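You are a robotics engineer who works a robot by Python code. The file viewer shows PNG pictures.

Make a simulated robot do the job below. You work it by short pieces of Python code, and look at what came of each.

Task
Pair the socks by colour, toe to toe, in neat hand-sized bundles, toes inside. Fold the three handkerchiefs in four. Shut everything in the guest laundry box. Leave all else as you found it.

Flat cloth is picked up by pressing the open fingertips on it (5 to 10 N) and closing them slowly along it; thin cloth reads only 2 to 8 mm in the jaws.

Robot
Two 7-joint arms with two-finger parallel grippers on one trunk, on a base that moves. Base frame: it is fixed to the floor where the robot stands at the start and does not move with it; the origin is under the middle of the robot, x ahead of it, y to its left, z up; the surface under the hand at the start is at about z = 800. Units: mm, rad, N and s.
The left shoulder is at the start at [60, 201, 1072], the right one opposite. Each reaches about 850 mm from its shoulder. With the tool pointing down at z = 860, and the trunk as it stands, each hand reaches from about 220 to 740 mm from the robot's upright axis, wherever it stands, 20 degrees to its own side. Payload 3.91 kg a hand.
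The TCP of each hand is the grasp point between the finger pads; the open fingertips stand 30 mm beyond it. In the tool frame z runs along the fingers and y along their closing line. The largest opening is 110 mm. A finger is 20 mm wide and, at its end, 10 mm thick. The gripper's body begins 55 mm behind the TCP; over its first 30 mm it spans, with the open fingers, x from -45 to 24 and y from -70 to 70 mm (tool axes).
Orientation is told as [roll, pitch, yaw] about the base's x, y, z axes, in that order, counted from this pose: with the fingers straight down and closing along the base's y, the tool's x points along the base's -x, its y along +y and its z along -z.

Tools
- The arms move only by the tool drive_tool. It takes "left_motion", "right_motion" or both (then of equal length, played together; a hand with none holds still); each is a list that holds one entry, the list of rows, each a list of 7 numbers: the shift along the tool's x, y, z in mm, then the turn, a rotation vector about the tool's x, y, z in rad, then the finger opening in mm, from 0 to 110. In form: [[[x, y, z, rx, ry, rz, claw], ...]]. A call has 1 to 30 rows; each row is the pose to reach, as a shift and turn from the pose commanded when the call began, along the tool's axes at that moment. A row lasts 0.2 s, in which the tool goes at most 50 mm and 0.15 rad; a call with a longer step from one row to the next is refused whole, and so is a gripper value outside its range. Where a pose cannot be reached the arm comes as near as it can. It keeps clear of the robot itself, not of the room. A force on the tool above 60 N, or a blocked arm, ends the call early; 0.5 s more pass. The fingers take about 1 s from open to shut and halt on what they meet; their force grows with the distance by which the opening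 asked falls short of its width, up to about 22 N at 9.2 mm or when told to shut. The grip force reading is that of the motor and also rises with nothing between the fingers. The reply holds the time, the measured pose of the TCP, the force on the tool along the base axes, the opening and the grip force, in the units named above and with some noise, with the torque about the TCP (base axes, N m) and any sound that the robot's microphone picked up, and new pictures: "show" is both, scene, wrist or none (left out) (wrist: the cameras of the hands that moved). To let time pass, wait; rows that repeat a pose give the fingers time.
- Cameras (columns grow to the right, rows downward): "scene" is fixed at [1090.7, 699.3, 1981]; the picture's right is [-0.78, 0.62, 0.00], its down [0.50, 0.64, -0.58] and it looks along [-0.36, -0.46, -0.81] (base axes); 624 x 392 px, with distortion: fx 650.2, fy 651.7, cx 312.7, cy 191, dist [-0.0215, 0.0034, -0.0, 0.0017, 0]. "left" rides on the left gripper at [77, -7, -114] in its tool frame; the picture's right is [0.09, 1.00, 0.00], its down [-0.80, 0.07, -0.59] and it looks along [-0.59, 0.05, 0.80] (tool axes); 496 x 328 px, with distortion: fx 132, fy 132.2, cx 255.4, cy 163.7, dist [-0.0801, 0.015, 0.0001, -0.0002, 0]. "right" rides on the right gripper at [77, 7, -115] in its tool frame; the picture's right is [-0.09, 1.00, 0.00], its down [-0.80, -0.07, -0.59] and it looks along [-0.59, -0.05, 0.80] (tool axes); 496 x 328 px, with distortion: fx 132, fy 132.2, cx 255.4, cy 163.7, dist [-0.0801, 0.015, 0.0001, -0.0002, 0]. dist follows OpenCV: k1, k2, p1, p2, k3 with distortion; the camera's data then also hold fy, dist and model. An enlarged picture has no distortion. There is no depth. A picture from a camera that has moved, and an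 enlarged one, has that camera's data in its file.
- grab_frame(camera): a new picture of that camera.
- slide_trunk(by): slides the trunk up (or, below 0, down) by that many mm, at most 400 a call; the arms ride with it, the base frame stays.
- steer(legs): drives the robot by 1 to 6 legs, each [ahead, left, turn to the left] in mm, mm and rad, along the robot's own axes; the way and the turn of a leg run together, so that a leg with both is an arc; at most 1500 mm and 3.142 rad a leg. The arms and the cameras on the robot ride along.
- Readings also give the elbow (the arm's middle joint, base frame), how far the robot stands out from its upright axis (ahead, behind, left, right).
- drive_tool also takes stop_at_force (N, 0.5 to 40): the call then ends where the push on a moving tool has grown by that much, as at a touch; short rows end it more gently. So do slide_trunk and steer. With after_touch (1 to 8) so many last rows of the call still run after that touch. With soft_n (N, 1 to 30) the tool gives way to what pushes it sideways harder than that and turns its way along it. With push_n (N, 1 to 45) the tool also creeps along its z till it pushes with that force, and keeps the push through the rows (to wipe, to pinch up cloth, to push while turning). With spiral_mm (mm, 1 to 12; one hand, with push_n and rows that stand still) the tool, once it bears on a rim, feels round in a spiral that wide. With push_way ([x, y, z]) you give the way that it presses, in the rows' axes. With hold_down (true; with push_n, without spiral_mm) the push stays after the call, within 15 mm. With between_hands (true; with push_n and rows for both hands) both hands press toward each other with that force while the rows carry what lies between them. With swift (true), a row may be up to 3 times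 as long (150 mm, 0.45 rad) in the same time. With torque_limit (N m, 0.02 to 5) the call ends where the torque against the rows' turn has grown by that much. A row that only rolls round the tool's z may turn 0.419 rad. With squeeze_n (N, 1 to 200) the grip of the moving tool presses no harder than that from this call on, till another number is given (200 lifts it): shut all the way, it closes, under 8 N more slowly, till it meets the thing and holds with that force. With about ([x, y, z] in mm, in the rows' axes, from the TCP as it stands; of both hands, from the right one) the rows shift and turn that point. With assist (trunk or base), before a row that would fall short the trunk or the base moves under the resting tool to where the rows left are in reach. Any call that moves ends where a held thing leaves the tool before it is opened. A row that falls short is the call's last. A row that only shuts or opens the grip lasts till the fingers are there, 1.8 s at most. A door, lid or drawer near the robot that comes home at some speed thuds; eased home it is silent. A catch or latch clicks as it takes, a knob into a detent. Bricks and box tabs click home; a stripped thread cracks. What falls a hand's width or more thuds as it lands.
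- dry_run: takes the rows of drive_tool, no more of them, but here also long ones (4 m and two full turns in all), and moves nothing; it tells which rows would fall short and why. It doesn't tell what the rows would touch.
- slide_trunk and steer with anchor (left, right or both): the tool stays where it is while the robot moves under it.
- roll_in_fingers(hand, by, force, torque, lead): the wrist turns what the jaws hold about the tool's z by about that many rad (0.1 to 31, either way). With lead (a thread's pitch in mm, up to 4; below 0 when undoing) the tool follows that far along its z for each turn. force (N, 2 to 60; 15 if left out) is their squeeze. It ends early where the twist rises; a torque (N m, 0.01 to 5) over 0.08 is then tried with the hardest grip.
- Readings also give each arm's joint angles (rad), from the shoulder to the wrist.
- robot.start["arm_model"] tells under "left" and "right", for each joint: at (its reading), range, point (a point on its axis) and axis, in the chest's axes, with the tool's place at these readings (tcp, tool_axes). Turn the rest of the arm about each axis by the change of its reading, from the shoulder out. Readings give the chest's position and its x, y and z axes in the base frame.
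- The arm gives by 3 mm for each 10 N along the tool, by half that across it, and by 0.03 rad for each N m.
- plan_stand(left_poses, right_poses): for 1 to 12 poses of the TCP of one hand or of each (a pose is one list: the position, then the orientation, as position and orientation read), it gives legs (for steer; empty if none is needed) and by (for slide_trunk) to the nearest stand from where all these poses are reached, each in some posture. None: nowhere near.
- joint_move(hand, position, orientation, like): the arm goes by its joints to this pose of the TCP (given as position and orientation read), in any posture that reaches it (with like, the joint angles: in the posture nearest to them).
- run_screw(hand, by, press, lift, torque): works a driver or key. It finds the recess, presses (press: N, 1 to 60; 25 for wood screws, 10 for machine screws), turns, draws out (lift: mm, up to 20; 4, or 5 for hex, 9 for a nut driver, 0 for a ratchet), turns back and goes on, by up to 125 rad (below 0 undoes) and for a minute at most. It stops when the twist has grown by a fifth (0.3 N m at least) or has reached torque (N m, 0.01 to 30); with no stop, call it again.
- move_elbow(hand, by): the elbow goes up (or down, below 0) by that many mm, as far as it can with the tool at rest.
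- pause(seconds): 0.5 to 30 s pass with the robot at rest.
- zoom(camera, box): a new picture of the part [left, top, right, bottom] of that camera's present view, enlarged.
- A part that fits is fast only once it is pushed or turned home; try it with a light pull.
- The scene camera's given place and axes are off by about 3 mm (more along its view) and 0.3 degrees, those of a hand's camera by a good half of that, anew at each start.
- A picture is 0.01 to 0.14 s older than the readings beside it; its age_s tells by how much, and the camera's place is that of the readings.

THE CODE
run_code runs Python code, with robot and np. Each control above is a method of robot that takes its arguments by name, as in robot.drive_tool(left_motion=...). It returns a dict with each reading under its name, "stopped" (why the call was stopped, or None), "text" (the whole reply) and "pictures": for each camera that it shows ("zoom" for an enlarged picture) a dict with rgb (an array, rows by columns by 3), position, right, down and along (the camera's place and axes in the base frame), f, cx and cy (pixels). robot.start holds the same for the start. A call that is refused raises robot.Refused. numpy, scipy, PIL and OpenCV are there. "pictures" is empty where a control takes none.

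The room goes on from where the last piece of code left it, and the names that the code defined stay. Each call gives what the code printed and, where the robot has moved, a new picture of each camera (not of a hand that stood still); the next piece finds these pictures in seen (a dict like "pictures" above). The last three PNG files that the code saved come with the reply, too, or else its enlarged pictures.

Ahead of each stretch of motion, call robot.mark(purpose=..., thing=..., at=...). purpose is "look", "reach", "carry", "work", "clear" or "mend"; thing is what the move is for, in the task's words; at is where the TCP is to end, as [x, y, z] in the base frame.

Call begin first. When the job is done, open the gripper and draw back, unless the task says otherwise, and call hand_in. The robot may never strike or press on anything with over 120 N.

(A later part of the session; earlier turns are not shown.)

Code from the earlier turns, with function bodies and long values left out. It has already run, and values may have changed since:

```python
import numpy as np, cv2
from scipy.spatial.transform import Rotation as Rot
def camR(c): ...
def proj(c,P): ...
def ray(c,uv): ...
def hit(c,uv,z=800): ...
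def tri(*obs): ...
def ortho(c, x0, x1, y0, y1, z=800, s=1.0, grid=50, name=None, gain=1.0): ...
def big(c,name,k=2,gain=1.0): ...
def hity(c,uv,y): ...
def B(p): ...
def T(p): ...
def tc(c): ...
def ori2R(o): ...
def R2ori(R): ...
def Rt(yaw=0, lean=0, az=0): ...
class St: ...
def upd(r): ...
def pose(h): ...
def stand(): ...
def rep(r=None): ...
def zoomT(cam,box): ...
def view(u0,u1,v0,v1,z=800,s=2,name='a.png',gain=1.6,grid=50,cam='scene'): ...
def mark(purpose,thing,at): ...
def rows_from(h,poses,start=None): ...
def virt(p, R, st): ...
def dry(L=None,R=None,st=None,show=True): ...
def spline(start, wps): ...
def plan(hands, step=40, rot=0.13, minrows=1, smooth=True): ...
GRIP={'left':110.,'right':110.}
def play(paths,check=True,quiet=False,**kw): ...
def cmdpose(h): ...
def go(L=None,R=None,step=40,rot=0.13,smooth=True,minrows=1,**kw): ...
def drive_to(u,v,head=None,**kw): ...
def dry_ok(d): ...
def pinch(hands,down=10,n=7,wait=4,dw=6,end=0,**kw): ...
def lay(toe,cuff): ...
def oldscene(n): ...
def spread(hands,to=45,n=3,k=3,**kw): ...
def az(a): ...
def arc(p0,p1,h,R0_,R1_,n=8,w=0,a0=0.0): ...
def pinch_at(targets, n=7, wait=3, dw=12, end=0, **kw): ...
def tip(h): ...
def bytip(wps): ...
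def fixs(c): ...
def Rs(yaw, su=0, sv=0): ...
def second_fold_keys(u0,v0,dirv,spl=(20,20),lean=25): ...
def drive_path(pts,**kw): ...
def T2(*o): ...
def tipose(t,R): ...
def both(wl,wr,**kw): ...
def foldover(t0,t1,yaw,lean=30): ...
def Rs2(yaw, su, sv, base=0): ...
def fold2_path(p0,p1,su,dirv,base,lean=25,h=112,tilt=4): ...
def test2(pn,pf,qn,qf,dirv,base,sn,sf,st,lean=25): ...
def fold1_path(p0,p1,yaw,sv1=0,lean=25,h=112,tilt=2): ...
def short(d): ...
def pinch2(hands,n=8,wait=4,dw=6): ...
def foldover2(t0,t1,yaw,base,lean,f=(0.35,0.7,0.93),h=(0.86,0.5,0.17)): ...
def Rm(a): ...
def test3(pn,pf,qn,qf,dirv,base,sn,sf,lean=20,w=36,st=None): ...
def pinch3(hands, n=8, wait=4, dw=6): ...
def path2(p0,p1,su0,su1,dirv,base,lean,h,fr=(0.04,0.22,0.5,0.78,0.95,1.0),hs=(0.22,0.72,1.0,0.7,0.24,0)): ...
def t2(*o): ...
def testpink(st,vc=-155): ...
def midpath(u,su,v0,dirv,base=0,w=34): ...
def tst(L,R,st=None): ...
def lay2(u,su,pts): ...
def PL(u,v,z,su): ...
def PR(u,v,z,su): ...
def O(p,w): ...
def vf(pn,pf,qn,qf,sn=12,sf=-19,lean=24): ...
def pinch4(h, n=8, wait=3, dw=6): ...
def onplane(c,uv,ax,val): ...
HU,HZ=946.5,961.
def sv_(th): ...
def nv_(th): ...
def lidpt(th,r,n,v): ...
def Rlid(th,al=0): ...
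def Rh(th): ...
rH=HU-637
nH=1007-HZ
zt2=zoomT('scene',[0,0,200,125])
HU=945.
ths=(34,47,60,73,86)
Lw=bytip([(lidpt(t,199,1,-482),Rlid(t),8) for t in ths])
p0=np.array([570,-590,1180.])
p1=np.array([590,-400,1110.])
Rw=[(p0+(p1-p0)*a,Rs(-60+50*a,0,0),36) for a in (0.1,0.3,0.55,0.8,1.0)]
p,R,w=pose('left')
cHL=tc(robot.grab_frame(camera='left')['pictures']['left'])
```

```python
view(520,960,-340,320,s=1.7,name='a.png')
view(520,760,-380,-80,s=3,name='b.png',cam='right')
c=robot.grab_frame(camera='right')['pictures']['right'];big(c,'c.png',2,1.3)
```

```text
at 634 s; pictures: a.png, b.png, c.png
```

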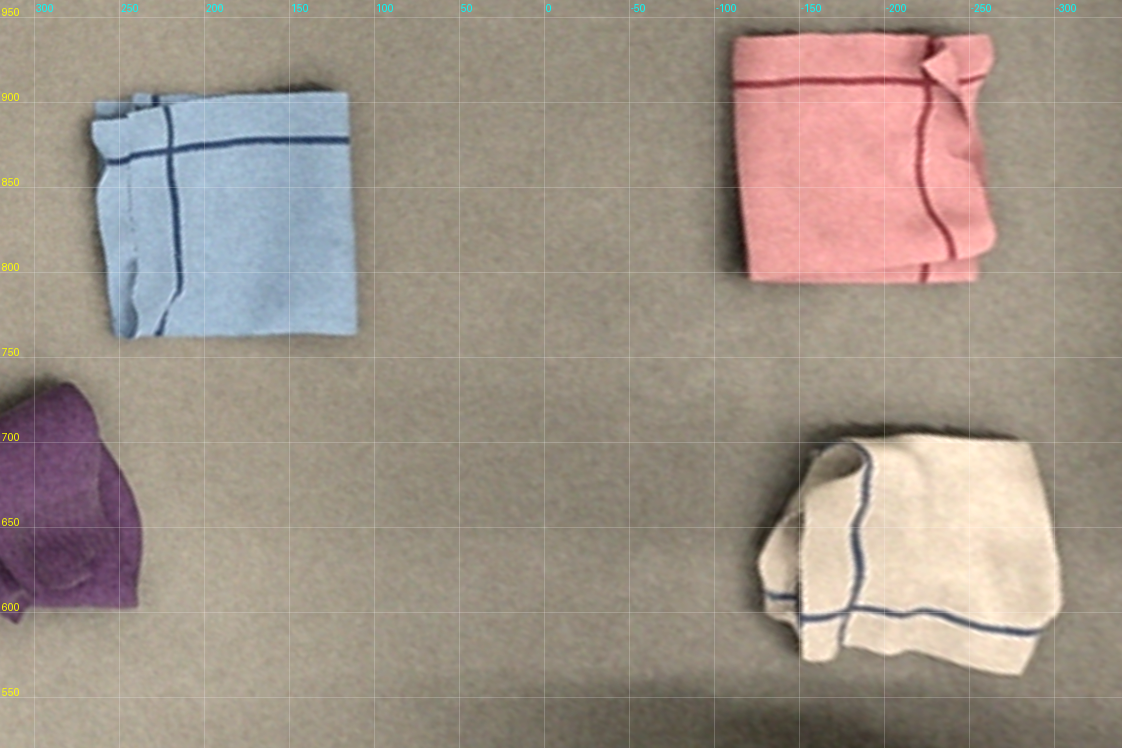

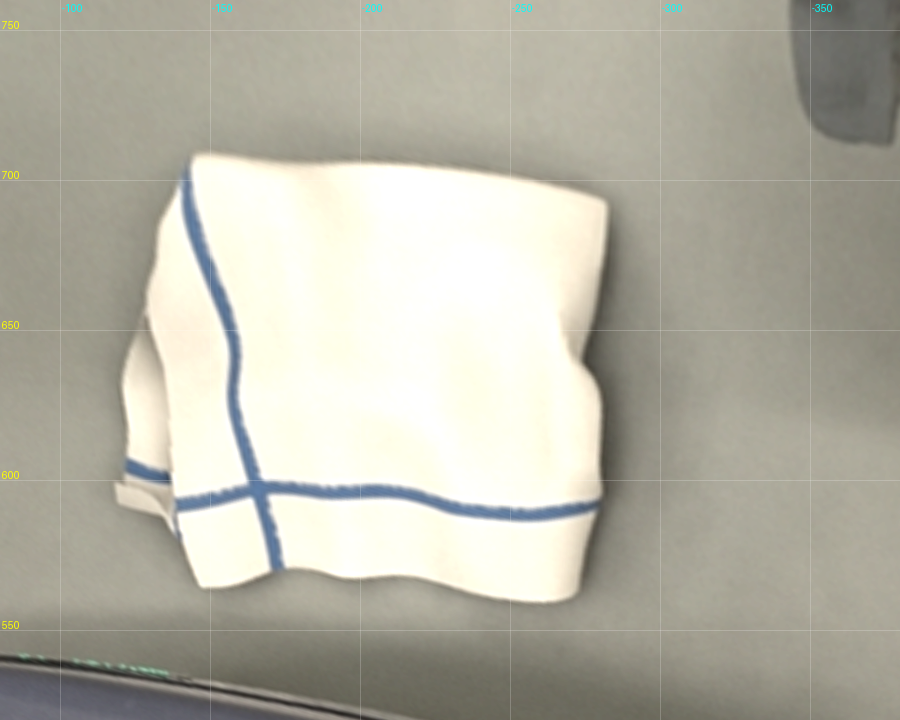

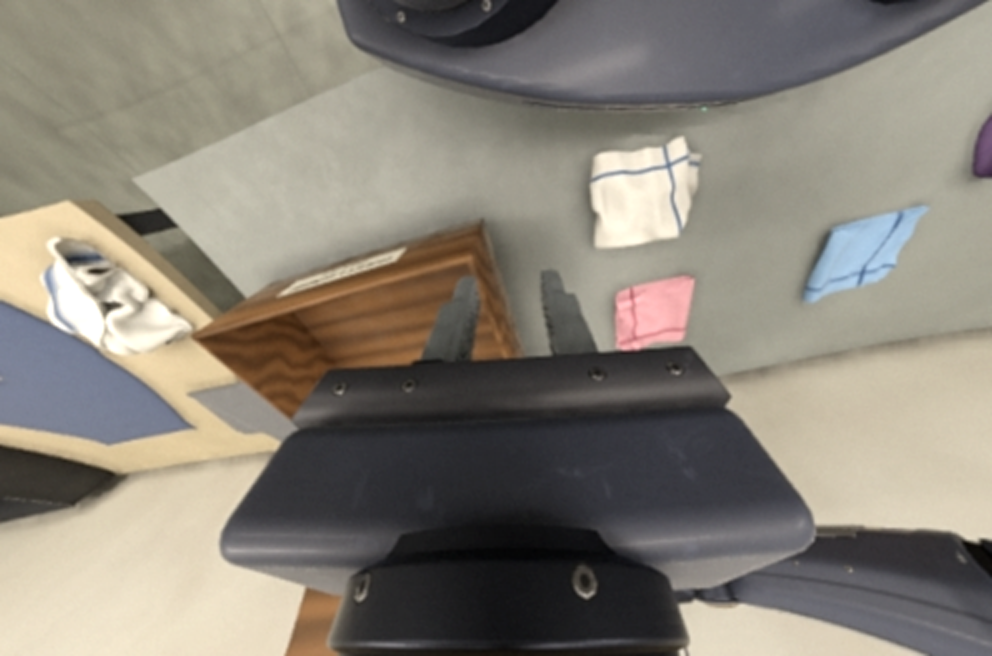

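```python
from scipy.spatial.transform import Slerp
def slerp(Ra,Rb,a): return Slerp([0,1],Rot.from_matrix([Ra,Rb]))(a).as_matrix()
Rb=Rs2(0,0,3,2);Ra=Rlid(105)
Lw=[(lidpt(105,199,1,-440),Ra,36),(lidpt(104,199,1,-400),Ra,36),((960,-250,1110),slerp(Ra,Rb,0.25),36),((890,-40,1000),slerp(Ra,Rb,0.65),36),((828,123,870),Rb,36)]
Rwh=Rs2(0,-6,3,0)
tr=tip('right');R0=pose('right')[1]
Rw=[(tr,R0,36),(tr,R0,36),((605,-350,1060),slerp(R0,Rwh,0.4),36),((622,-295,980),slerp(R0,Rwh,0.8),36),((630,-278,875),Rwh,36)]
print(tst(Lw,Rw))
print(tst(None,Rw[2:]+[((630,-278,802),Rwh,36)]))
print(tst(None,Rw[2:]+[((630,-278,802),Rs2(0,0,3,0),36)]))
```

```text
every row is in reach
every row is in reach
right: row 4 (row 4: the arm would meet the robot's body; short by 26.0 mm and 0.07 rad
at 634 s; pictures: scene
```

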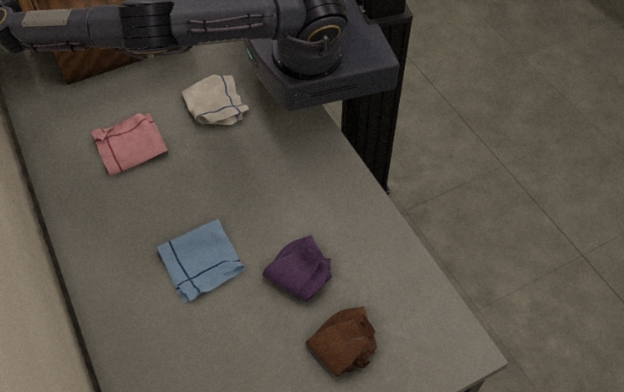

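```python
mark('clear','guest laundry box lid',(996,-370,1153))
r=go(L=bytip([(lidpt(105.3,199,1,-482),Ra,30)]),minrows=2,quiet=True)
r=go(L=bytip(Lw[:2]),step=35,quiet=True)
mark('reach','white and blue handkerchiefs',(630,-278,905))
r=both(Lw[2:],Rw[2:],step=45)
view(520,760,-380,-80,s=3,name='a.png',cam='right')
c=robot.grab_frame(camera='right')['pictures']['right'];big(c,'b.png',2,1.0)
c=robot.grab_frame(camera='scene')['pictures']['scene'];big(c,'c.png',2,1.3)
```

```text
t 640.8 stopped None stand [ 3.46827e+02 -2.19858e+02 -2.08000e-01] chest z 1140.3
  left [787.8 123.1 935. ] z [-0.18  0.07 -0.98] yaw -8.5 F [-0.5  0.1 -0.1] w 35.5 g 0.1 elb [ 616.  144. 1370.]
  right [ 612.3 -275.1  903.9] z [-0.11  0.03 -0.99] yaw 0.0 F [0.1 0.1 0. ] w 36.6 g 0.1 elb [ 515. -269. 1397.]
  >> left joints allow a turn about the tool's z of: [3.491, -4.189] | right joints allow a turn about the tool's z of: [3.665, -4.363] | stops so far: 1, the hardest at 82 N
at 641 s; pictures: scene, right, left, a.png, b.png, c.png
```

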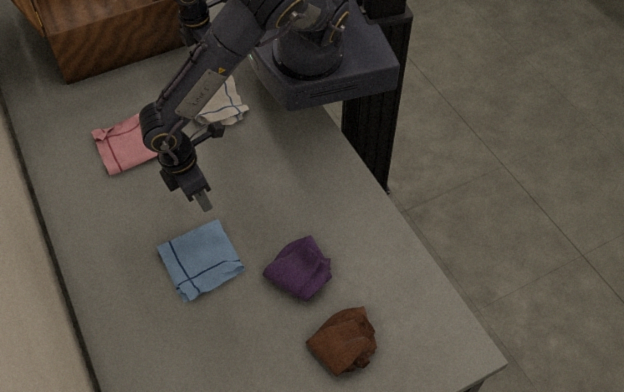

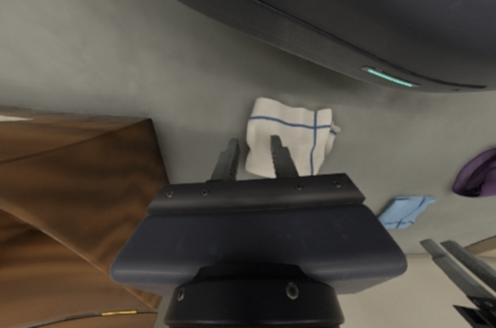

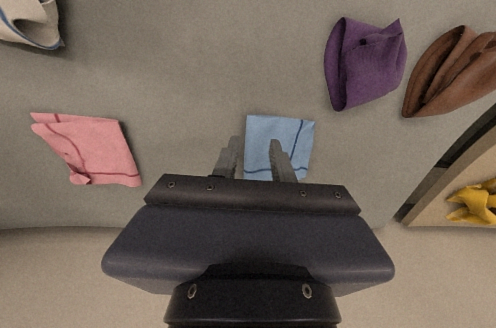

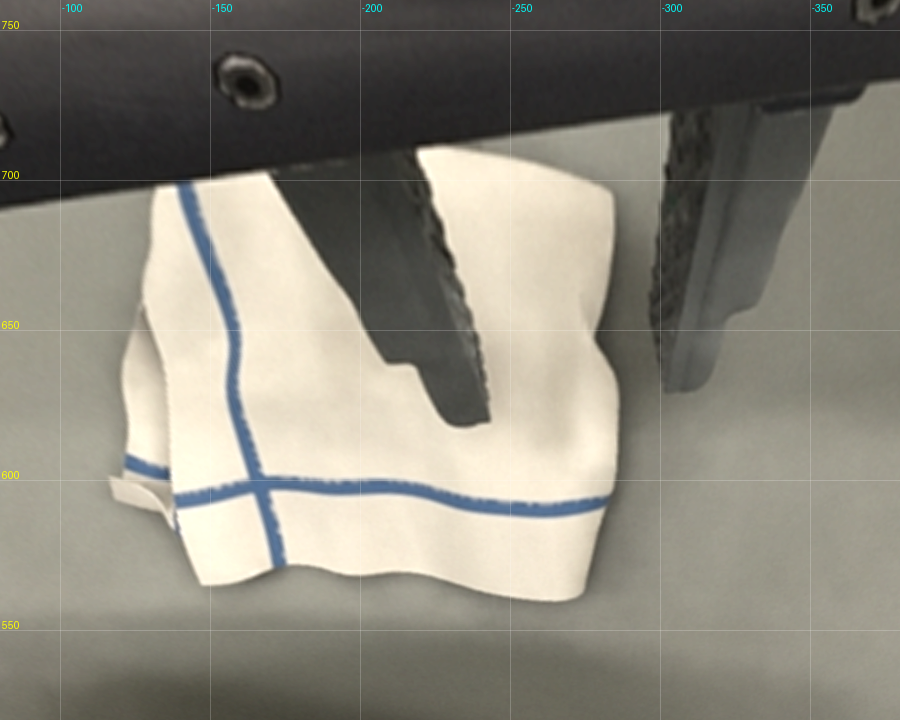

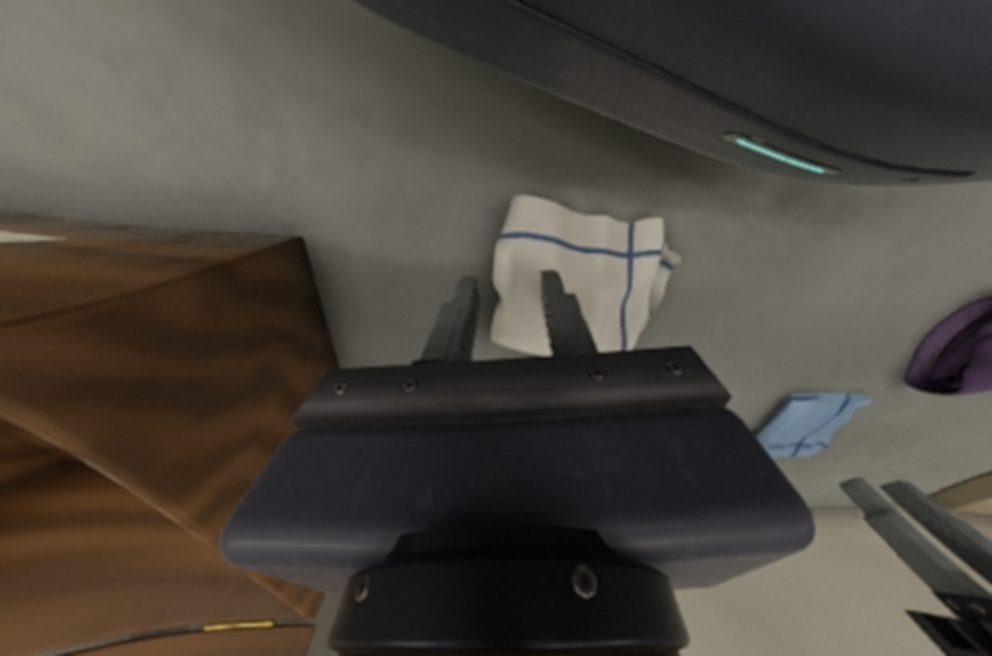

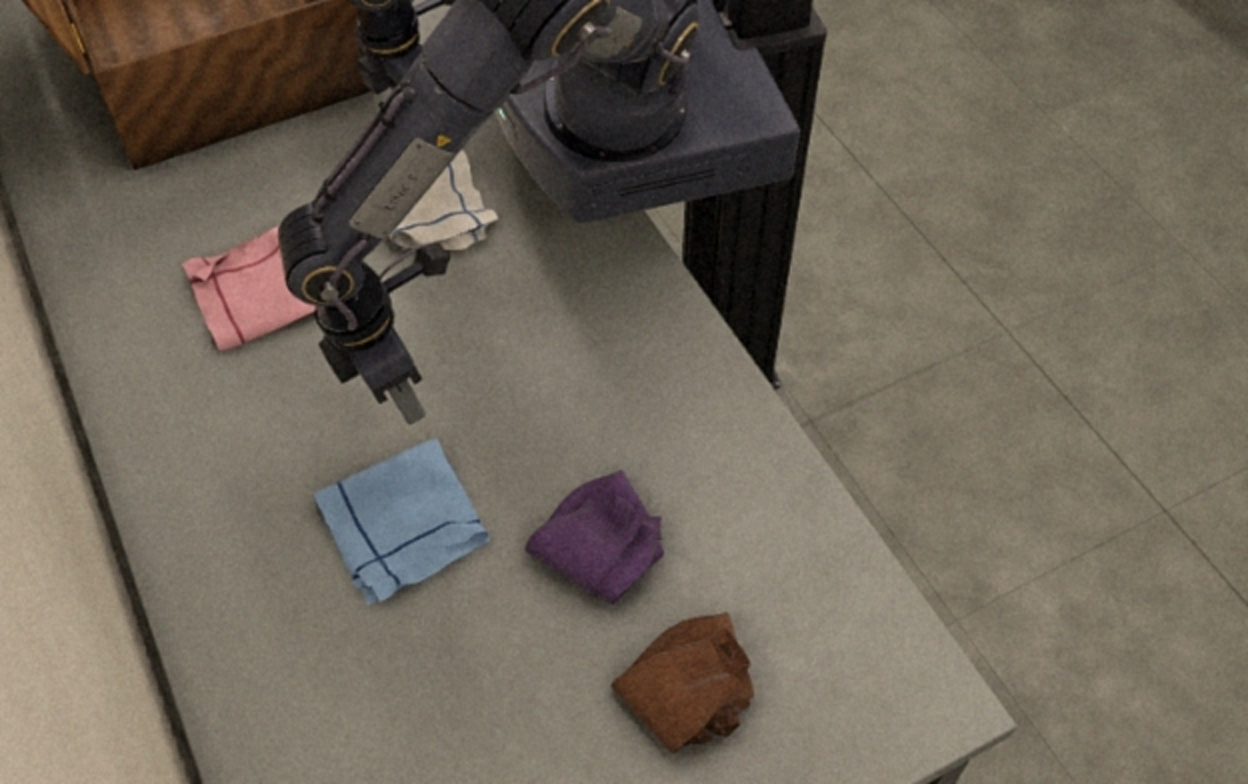

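```python
print(r['text'][:1500])
g=robot.grab_frame(camera='left');print(g.keys());print(g['text'][:600])
for h in('left','right'):
    c=tc(robot.grab_frame(camera=h)['pictures'][h]);p,R,w=pose(h)
    print(h,c['position'].round(1),(p+R@np.array([77,-7 if h=='left' else 7,-114])).round(1))
```

```text
t: 640.8
left_position: [796.8, -29.5, 935.0]
left_orientation: [0.066, 0.173, -0.155]
left_force: [-0.5, 0.2, -0.1]
left_moment: [-0.01, -0.09, -0.01]
left_gripper_width: 35.5
left_grip_force: 0.1
left_joint angles: [0.724, 0.553, 0.244, 1.805, -0.712, 0.911, 0.225]
left_elbow: [632.0, 24.0, 1370.0]
right_position: [548.5, -386.9, 903.9]
right_orientation: [0.044, 0.103, -0.012]
right_force: [0.1, 0.1, 0.0]
right_moment: [-0.03, 0.02, 0.0]
right_gripper_width: 36.6
right_grip_force: 0.1
right_joint angles: [-1.161, 1.021, -0.588, 2.159, 0.709, 0.499, -0.314]
right_elbow: [454.0, -362.0, 1397.0]
left joints allow a turn about the tool's z of: [3.491, -4.189]
right joints allow a turn about the tool's z of: [3.665, -4.363]
trunk travel left (down, up): [-585.0, 5.0]
robot x, y, heading: [298.5, -282.0, -0.4]
stands out: [450.0, 290.0, 480.0, 290.0]
chest position: [299.9, -281.4, 1140.3]
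chest axes: [[0.9249, -0.3803, -0.0015], [0.3803, 0.9249, -0.0014], [0.0019, 0.0007, 1.0]]
stops so far: 1, the hardest at 82 N
dict_keys(['stopped', 'text', 'taken', 'pictures'])
taken
left [ 732.5  106.5 1060.3] [ 732.2  119.3 1061. ]
right [ 548.4 -284.9 1025.7] [ 548.7 -271.9 1026.1]
at 641 s; pictures: none, as the robot has not moved
```

```python
r=upd(robot.pause(seconds=0.5));rep(r)
print(r['robot x, y, heading'],r['chest position'],r['chest axes'])
for h in('left','right'):
    c0=robot.grab_frame(camera=h)['pictures'][h];c=tc(c0);p,R,w=pose(h)
    print(h,np.round(c0['position'],1),c['position'].round(1),(p+R@np.array([77,-7 if h=='left' else 7,-114])).round(1),T(c0['position']).round(1))
import dis
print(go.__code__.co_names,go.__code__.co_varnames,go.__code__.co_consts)
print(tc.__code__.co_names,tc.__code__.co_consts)
```

```text
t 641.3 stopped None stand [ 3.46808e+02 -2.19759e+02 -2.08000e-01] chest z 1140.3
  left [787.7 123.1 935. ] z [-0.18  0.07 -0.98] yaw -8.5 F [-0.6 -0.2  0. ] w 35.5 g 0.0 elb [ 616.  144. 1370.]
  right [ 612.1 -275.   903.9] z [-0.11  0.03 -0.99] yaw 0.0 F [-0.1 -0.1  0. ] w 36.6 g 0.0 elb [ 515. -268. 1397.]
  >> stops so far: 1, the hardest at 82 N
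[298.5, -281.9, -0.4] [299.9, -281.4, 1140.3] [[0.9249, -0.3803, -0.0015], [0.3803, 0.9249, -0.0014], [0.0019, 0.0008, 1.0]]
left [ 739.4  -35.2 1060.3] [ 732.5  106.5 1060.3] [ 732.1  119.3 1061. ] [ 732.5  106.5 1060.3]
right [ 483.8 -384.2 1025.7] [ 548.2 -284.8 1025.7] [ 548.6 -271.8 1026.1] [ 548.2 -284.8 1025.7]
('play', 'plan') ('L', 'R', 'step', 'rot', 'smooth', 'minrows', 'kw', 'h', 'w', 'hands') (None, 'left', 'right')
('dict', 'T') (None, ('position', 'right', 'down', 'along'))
at 641 s; pictures: scene
```

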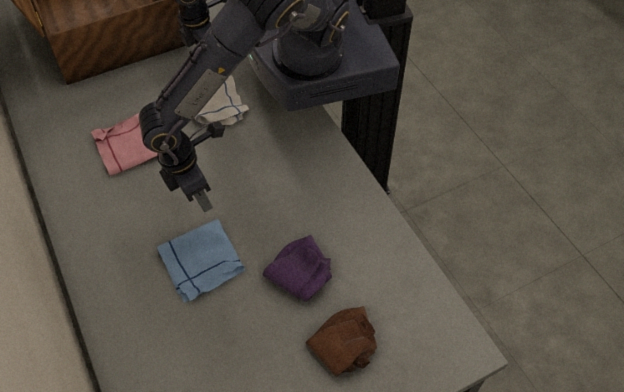

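```python
import types
used=set()
def names(co):
    s=set(co.co_names)
    for k in co.co_consts:
        if isinstance(k,types.CodeType): s|=names(k)
    return s
for n in ['tc','proj','hit','tri','t2','ortho','big','view','zoomT','pose','tip','stand','rep','upd','mark','Rt','Rs','Rs2','bytip','tipose','go','both','tst','dry','virt','drive_to','drive_path','rows_from','pinch2','pinch3','pinch4','play','plan','T','B']:
    f=globals()[n]
    g=[x for x in names(f.__code__) if x in globals() and not isinstance(globals()[x],(types.FunctionType,types.ModuleType))] if isinstance(f,types.FunctionType) else 'NOT A FUNCTION'
    print(n,g)
print(R0.round(3))
```

```text
tc []
proj []
hit []
tri []
t2 []
ortho []
big []
view ['S0', 'robot']
zoomT ['robot']
pose ['St']
tip []
stand ['St', 'TH']
rep ['St']
upd ['St']
mark ['robot']
Rt ['R0', 'Rot']
Rs ['Rot']
Rs2 ['Rot']
bytip []
tipose []
go []
both []
tst []
dry ['robot']
virt ['Rot']
drive_to ['robot']
drive_path ['robot']
rows_from ['Rot']
pinch2 ['robot', 'GRIP']
pinch3 ['robot', 'GRIP']
pinch4 ['robot', 'GRIP']
play ['robot', 'GRIP']
plan ['r_', 'Rot', 'PchipInterpolator']
T ['RT']
B ['RT']
[[-0.985  0.174 -0.004]
 [ 0.174  0.985  0.006]
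 [ 0.005  0.005 -1.   ]]
at 641 s; pictures: none, as the robot has not moved
```

```python
R0=np.diag([-1.,1,-1])
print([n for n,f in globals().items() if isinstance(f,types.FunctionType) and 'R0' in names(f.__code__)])
rep(r)
for h in('left','right'):
    c=tc(robot.grab_frame(camera=h)['pictures'][h]);p,R,w=pose(h)
    print(h,c['position'].round(1),(p+R@np.array([77,-7 if h=='left' else 7,-114.5])).round(1))
zt2=zoomT('scene',[0,0,200,125]);big(zt2,'a.png',2,1.6)
c=tc(robot.grab_frame(camera='right')['pictures']['right']);print('FL bottom',hit(c,np.array([302,237])/2,800))
view(730,930,60,290,s=3,name='b.png',cam='left',gain=1.1)
```

```text
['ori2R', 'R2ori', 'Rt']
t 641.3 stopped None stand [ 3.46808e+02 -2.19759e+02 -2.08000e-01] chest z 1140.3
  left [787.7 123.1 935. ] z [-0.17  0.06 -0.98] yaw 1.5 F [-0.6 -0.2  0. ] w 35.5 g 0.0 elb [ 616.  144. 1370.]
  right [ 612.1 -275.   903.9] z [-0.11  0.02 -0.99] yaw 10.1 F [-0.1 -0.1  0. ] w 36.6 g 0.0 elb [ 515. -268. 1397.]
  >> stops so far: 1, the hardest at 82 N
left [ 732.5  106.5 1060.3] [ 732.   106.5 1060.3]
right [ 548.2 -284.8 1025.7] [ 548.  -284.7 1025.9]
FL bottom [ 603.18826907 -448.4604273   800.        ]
at 641 s; pictures: a.png, b.png
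```

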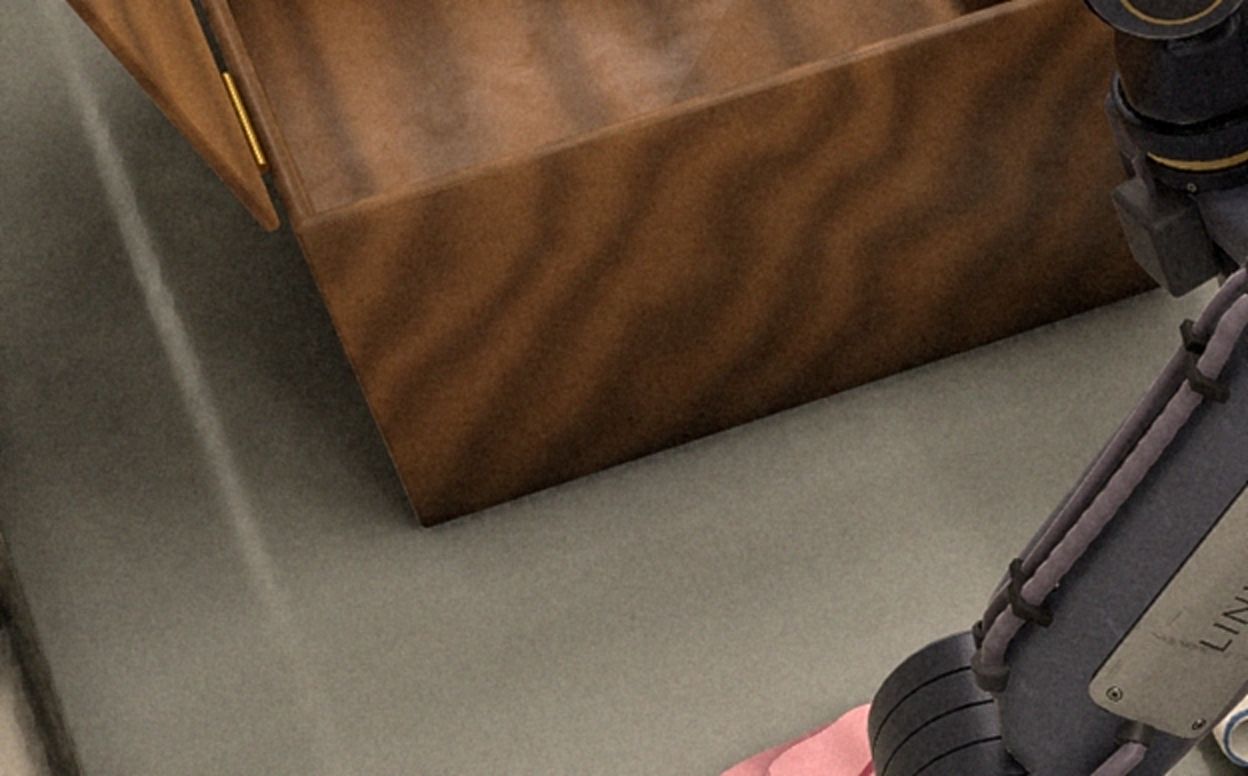

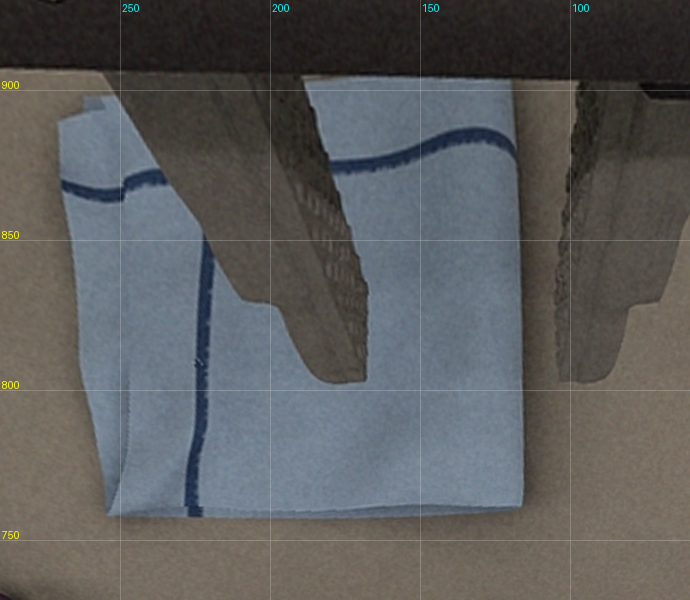

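```python
mark('reach','white handkerchief',(631,-276,833))
r=go(R=bytip([((626,-274,835),Rwh,36),((628,-274,806),Rwh,36)]),step=18,quiet=True);GRIP['right']=36
rep(r)
r=pinch4('right',n=6)
c=robot.grab_frame(camera='right')['pictures']['right'];big(c,'a.png',2,1.0)
```

```text
t 642.5 stopped None stand [ 3.46827e+02 -2.19858e+02 -2.08000e-01] chest z 1140.2
  left [787.9 123.3 935.8] z [-0.17  0.06 -0.98] yaw 1.5 F [-0.4 -0.1 -0.1] w 35.5 g 0.0 elb [ 616.  144. 1371.]
  right [ 631.3 -275.9  836.3] z [-0.1   0.05 -0.99] yaw -0.1 F [ 0.1 -0.3  0.7] w 36.6 g 0.0 elb [ 581. -268. 1344.]
  >> right joints allow a turn about the tool's z of: [3.665, -4.538] | stops so far: 1, the hardest at 82 N
t 646.1 stopped None stand [ 3.46827e+02 -2.19858e+02 -2.08000e-01] chest z 1140.2
  left [787.9 123.2 935.9] z [-0.17  0.06 -0.98] yaw 1.5 F [-0.4  0.1  0.1] w 35.5 g 0.1 elb [ 616.  144. 1371.]
  right [ 630.6 -275.3  832.3] z [-0.1   0.06 -0.99] yaw -0.3 F [ 0.2 -0.3  4.7] w 10.6 g 20.8 elb [ 586. -271. 1342.]
  >> right joints allow a turn about the tool's z of: [3.665, -4.538] | stops so far: 1, the hardest at 82 N
at 647 s; pictures: scene, right, a.png
```

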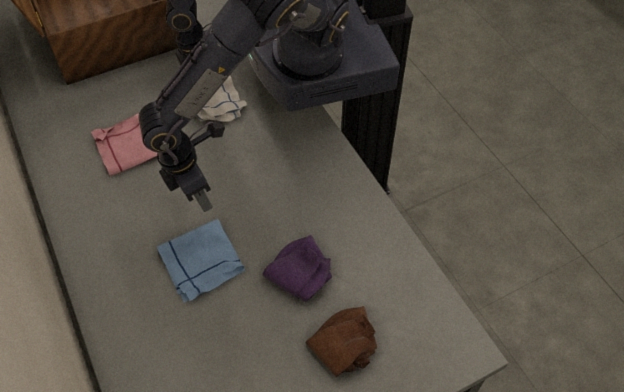

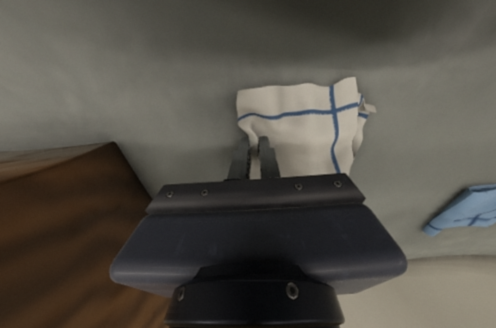

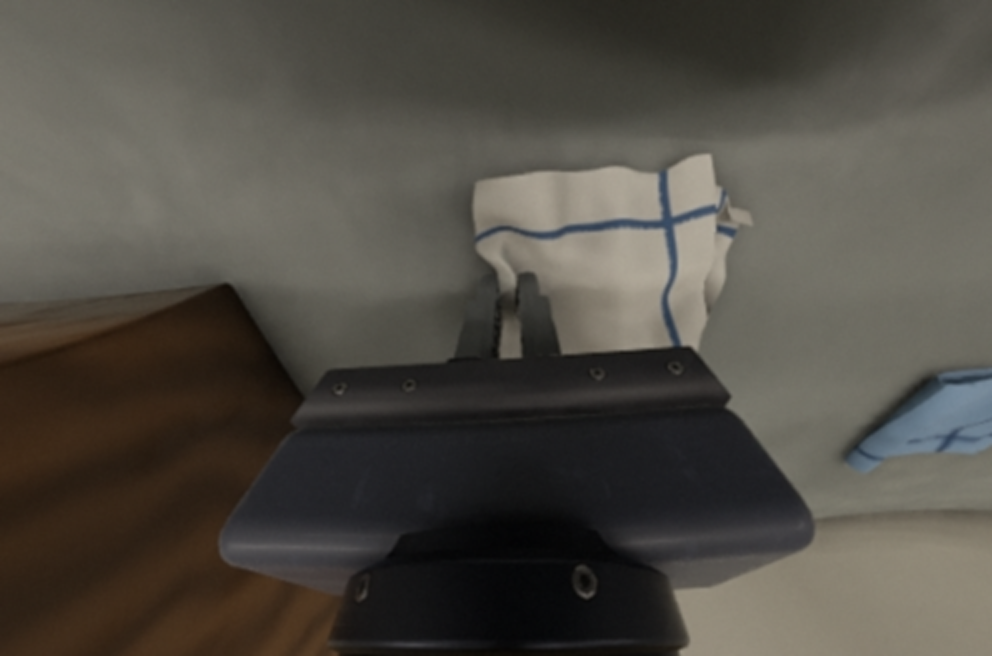

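```python
mark('carry','white handkerchief',(680,-300,1185))
r=go(R=bytip([((632,-268,830),Rwh,0),((640,-250,900),Rs2(0,-4,2,0),0),((655,-250,1000),Rs(0,0,0),0),((680,-300,1155),Rs(-15,0,0),0)]),step=30)
c=robot.grab_frame(camera='right')['pictures']['right'];big(c,'a.png',2,1.0)
c=tc(robot.grab_frame(camera='left')['pictures']['left']);big(c,'b.png',2,1.0)
c=robot.grab_frame(camera='scene')['pictures']['scene'];big(c,'c.png',2,1.3)
```

```text
t 651.2 stopped None stand [ 3.46808e+02 -2.19759e+02 -2.08000e-01] chest z 1140.3
  left [787.9 123.4 935.8] z [-0.17  0.06 -0.98] yaw 1.5 F [-0.4  0.2 -0.2] w 35.5 g 0.1 elb [ 616.  144. 1371.]
  right [ 681.4 -298.8 1185. ] z [-0. -0. -1.] yaw -14.9 F [-0.1  0.3 -0.5] w 10.2 g 20.0 elb [ 377. -323. 1461.]
  >> right joints allow a turn about the tool's z of: [0.349, -3.84] | stops so far: 1, the hardest at 82 N
at 653 s; pictures: scene, right, a.png, b.png, c.png
```

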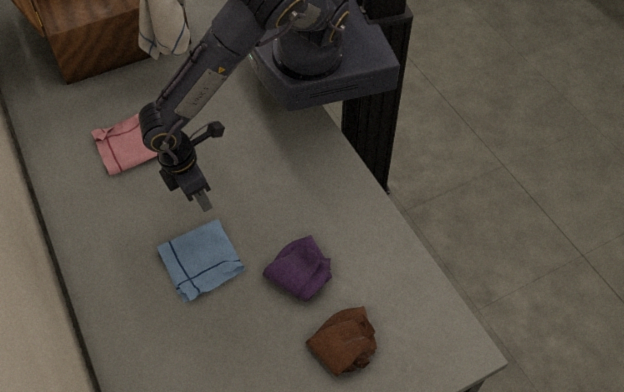

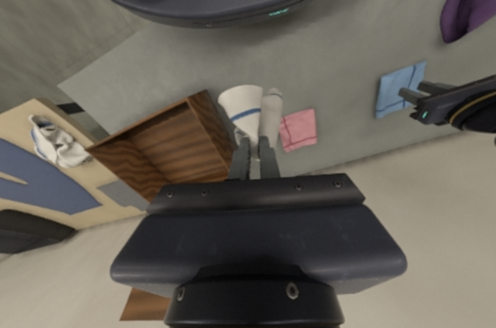

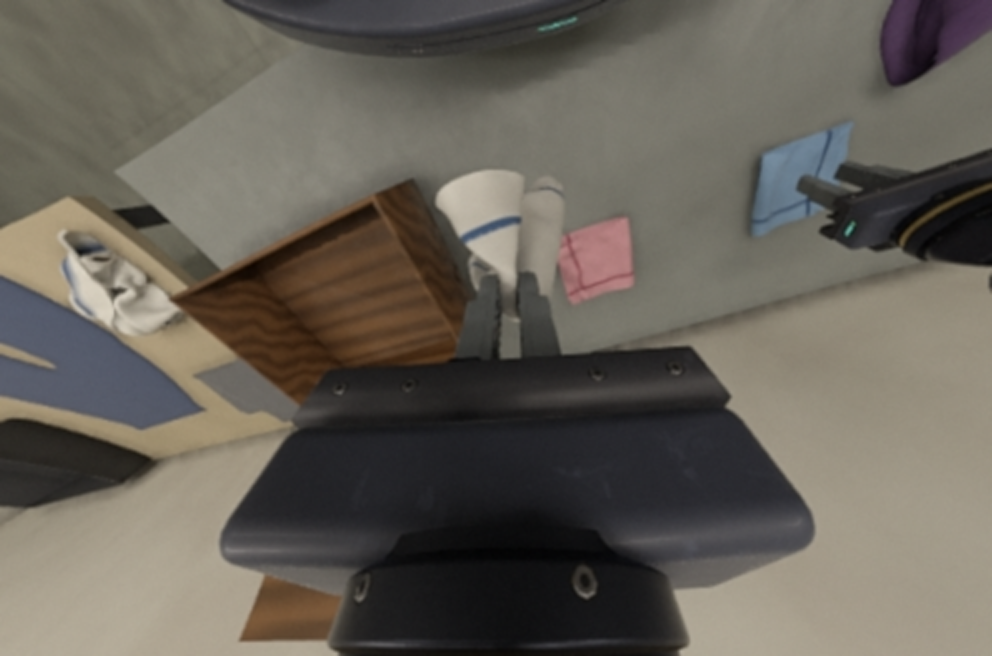

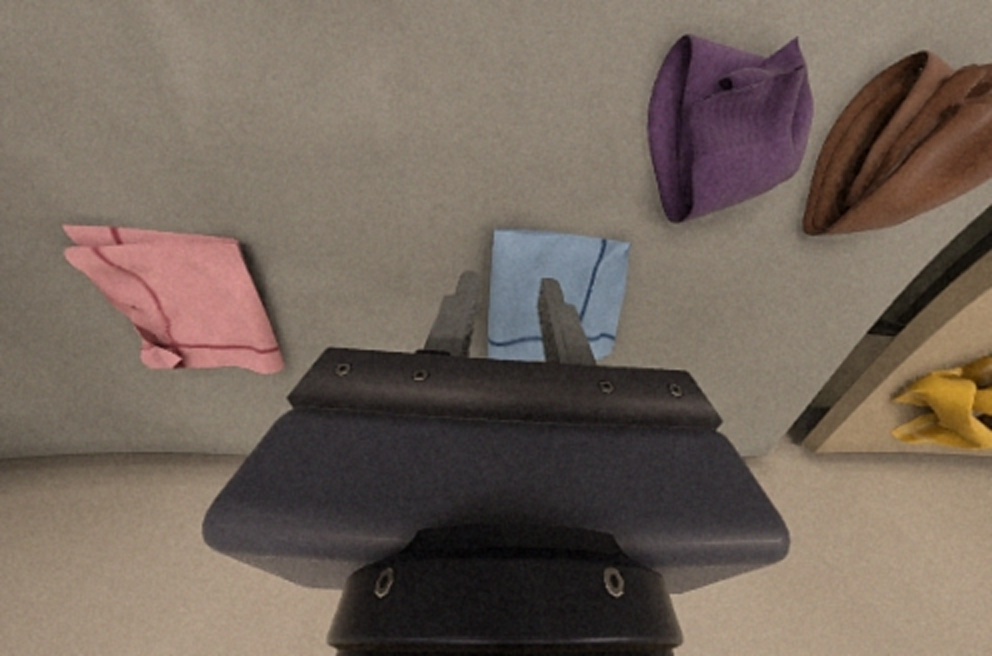

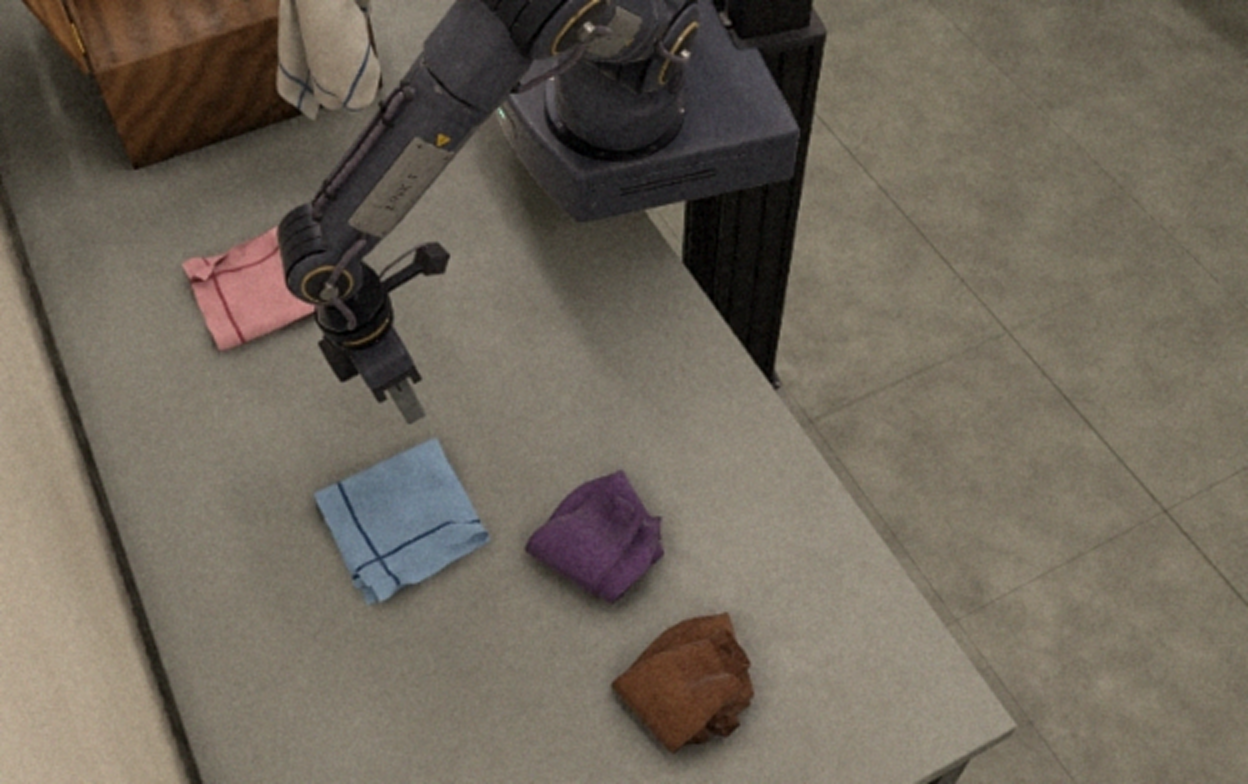

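```python
zs_w=zoomT('scene',[110,0,230,75]);big(zs_w,'a.png',2,1.4)
zB=zoomT('right',[70,70,270,205]);big(zB,'b.png',2,1.4)
print(onplane(tc(robot.grab_frame(camera='scene')['pictures']['scene']),np.array([313,118])/2,1,-290))
```

```text
[ 737.8 -290.   922.2]
at 653 s; pictures: a.png, b.png
```

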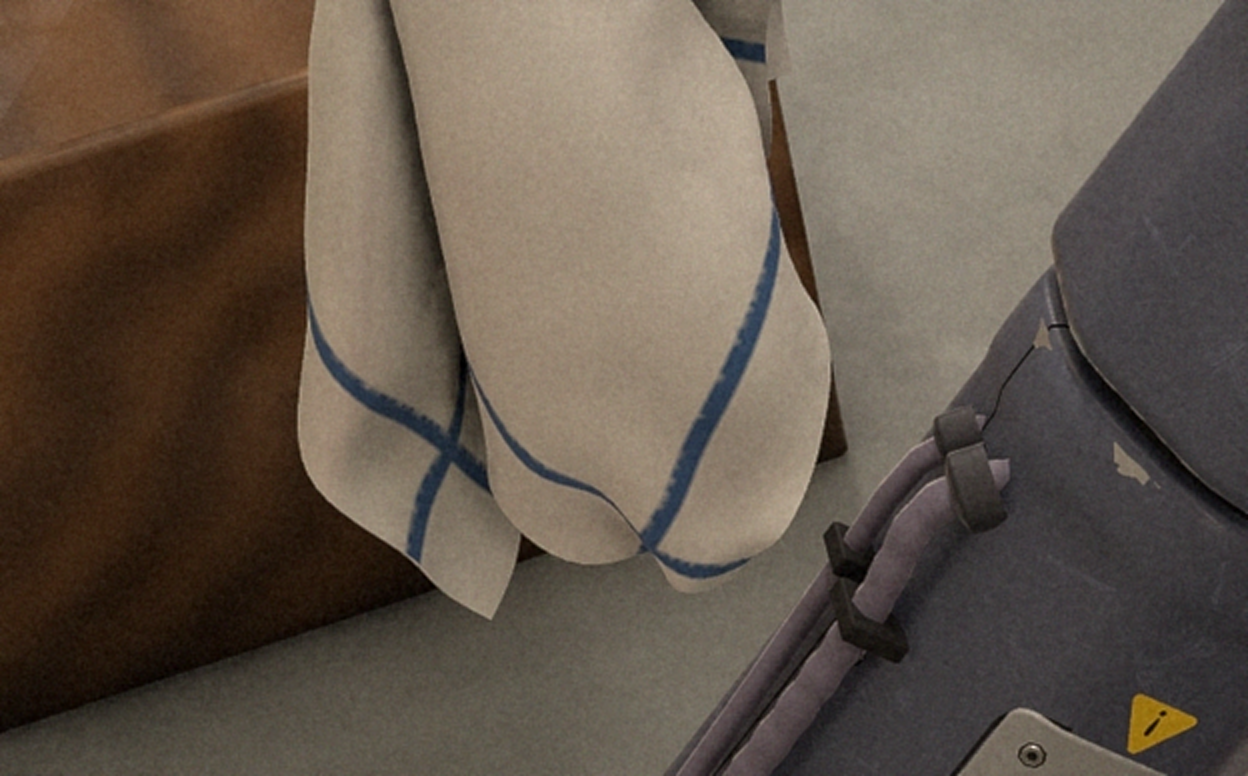

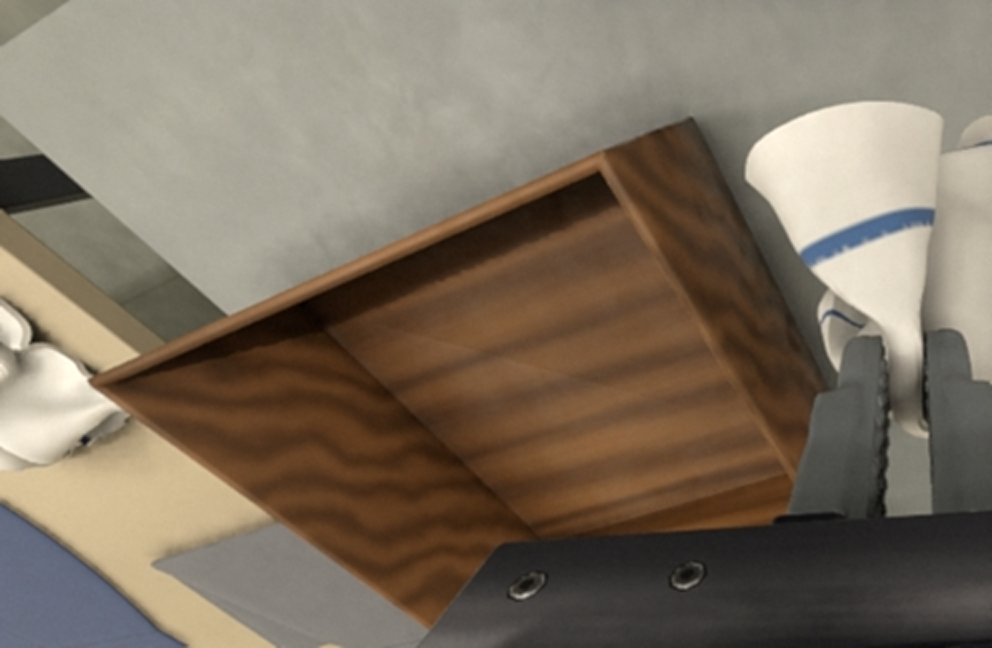

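```python
zC=zoomT('right',[205,70,305,170]);big(zC,'a.png',2,1.1)
t=tip('right');print(t)
for n,p in [('left corner',(490,617)),('left cross',(450,445)),('right cross',(650,545)),('right bottom',(700,592)),('upper right corner',(788,75))]:
    print(n,[ (onplane(zs_w,np.array(p)/2,1,vv), round(float(np.linalg.norm(onplane(zs_w,np.array(p)/2,1,vv)-t)))) for vv in (-320,-290,-260,-230)])
c=robot.grab_frame(camera='left')['pictures']['left'];big(c,'b.png',2,1.0)
```

```text
[ 681.32112713 -298.82120869 1155.00027   ]
left corner [(array([ 732.3, -320. ,  893.1]), 268), (array([ 737.4, -290. ,  920. ]), 242), (array([ 742.5, -260. ,  946.8]), 220), (array([ 747.5, -230. ,  973.7]), 205)]
left cross [(array([ 731.3, -320. ,  945.2]), 217), (array([ 736.3, -290. ,  970.8]), 192), (array([ 741.4, -260. ,  996.3]), 174), (array([ 746.5, -230. , 1021.9]), 163)]
right cross [(array([ 691.6, -320. ,  898.4]), 258), (array([ 697.7, -290. ,  925.1]), 231), (array([ 703.8, -260. ,  951.9]), 208), (array([ 709.8, -230. ,  978.6]), 191)]
right bottom [(array([ 682.5, -320. ,  879.8]), 276), (array([ 688.8, -290. ,  907. ]), 248), (array([ 695.1, -260. ,  934.2]), 225), (array([ 701.4, -230. ,  961.4]), 206)]
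upper right corner [(array([ 637.4, -320. , 1014.8]), 148), (array([ 644.8, -290. , 1038.6]), 122), (array([ 652.2, -260. , 1062.5]), 104), (array([ 659.6, -230. , 1086.3]), 100)]
at 653 s; pictures: a.png, b.png
```

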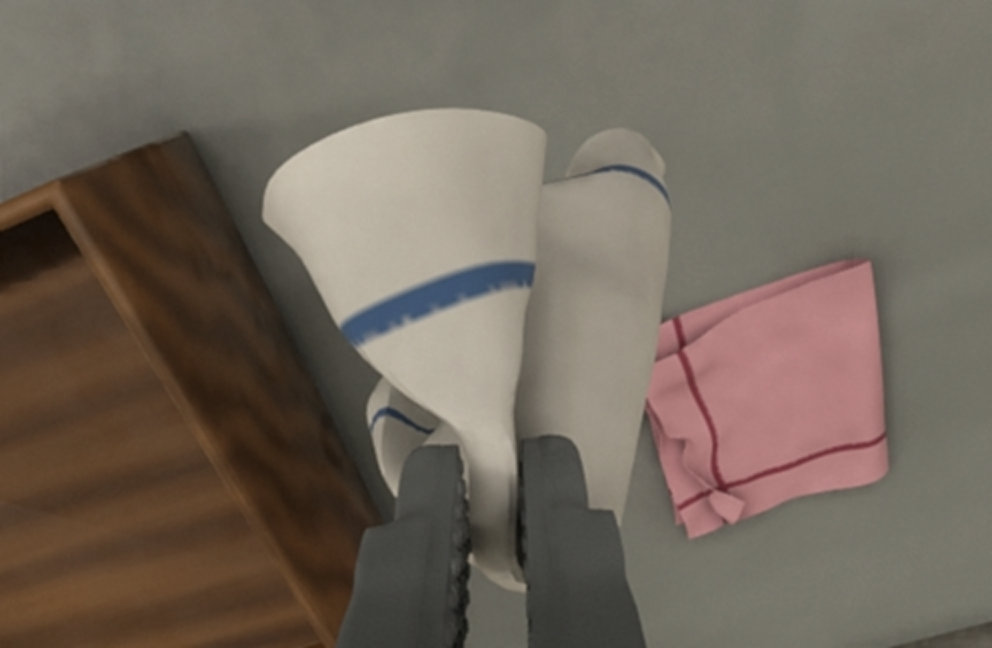

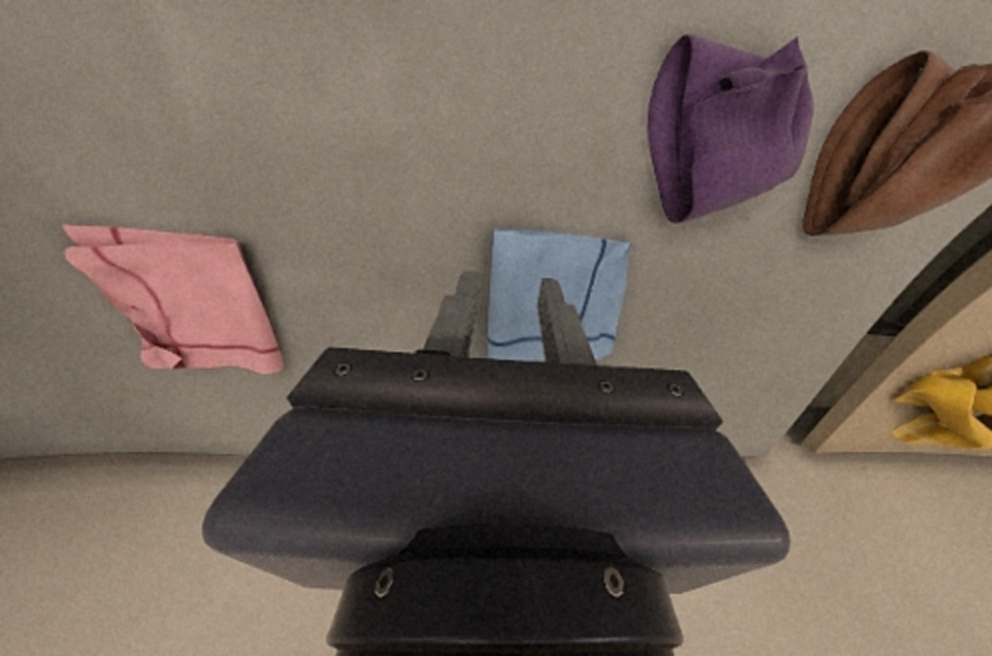

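```python
Ww=[((675,-345,1075),Rs(-60,0,0),0),((672,-350,1020),Rs(-90,0,0),0),((672,-290,950),Rs(-90,0,-3),0),((672,-200,875),Rs(-90,0,-8),0),((672,-130,830),Rs(-90,0,-10),0),((672,-85,812),Rs(-90,0,-10),0)]
print(tst(None,Ww))
mark('mend','white handkerchief',(672,-80,842))
r=go(R=bytip(Ww),step=28)
view(520,960,-420,120,s=2,name='a.png')
c=robot.grab_frame(camera='right')['pictures']['right'];big(c,'b.png',2,1.0)
```

```text
every row is in reach
t 658.7 stopped None stand [ 3.46808e+02 -2.19759e+02 -2.08000e-01] chest z 1140.6
  left [787.9 123.2 935.9] z [-0.17  0.06 -0.98] yaw 1.5 F [-0.4  0.2 -0.3] w 35.5 g 0.0 elb [ 616.  144. 1371.]
  right [671.6 -79.9 841. ] z [ 0.   -0.17 -0.98] yaw -89.7 F [ 0.  -0.1  0. ] w 8.6 g 16.5 elb [ 463. -130. 1263.]
  >> right joints allow a turn about the tool's z of: [0.0, -1.222] | stops so far: 1, the hardest at 82 N
at 659 s; pictures: scene, right, a.png, b.png
```

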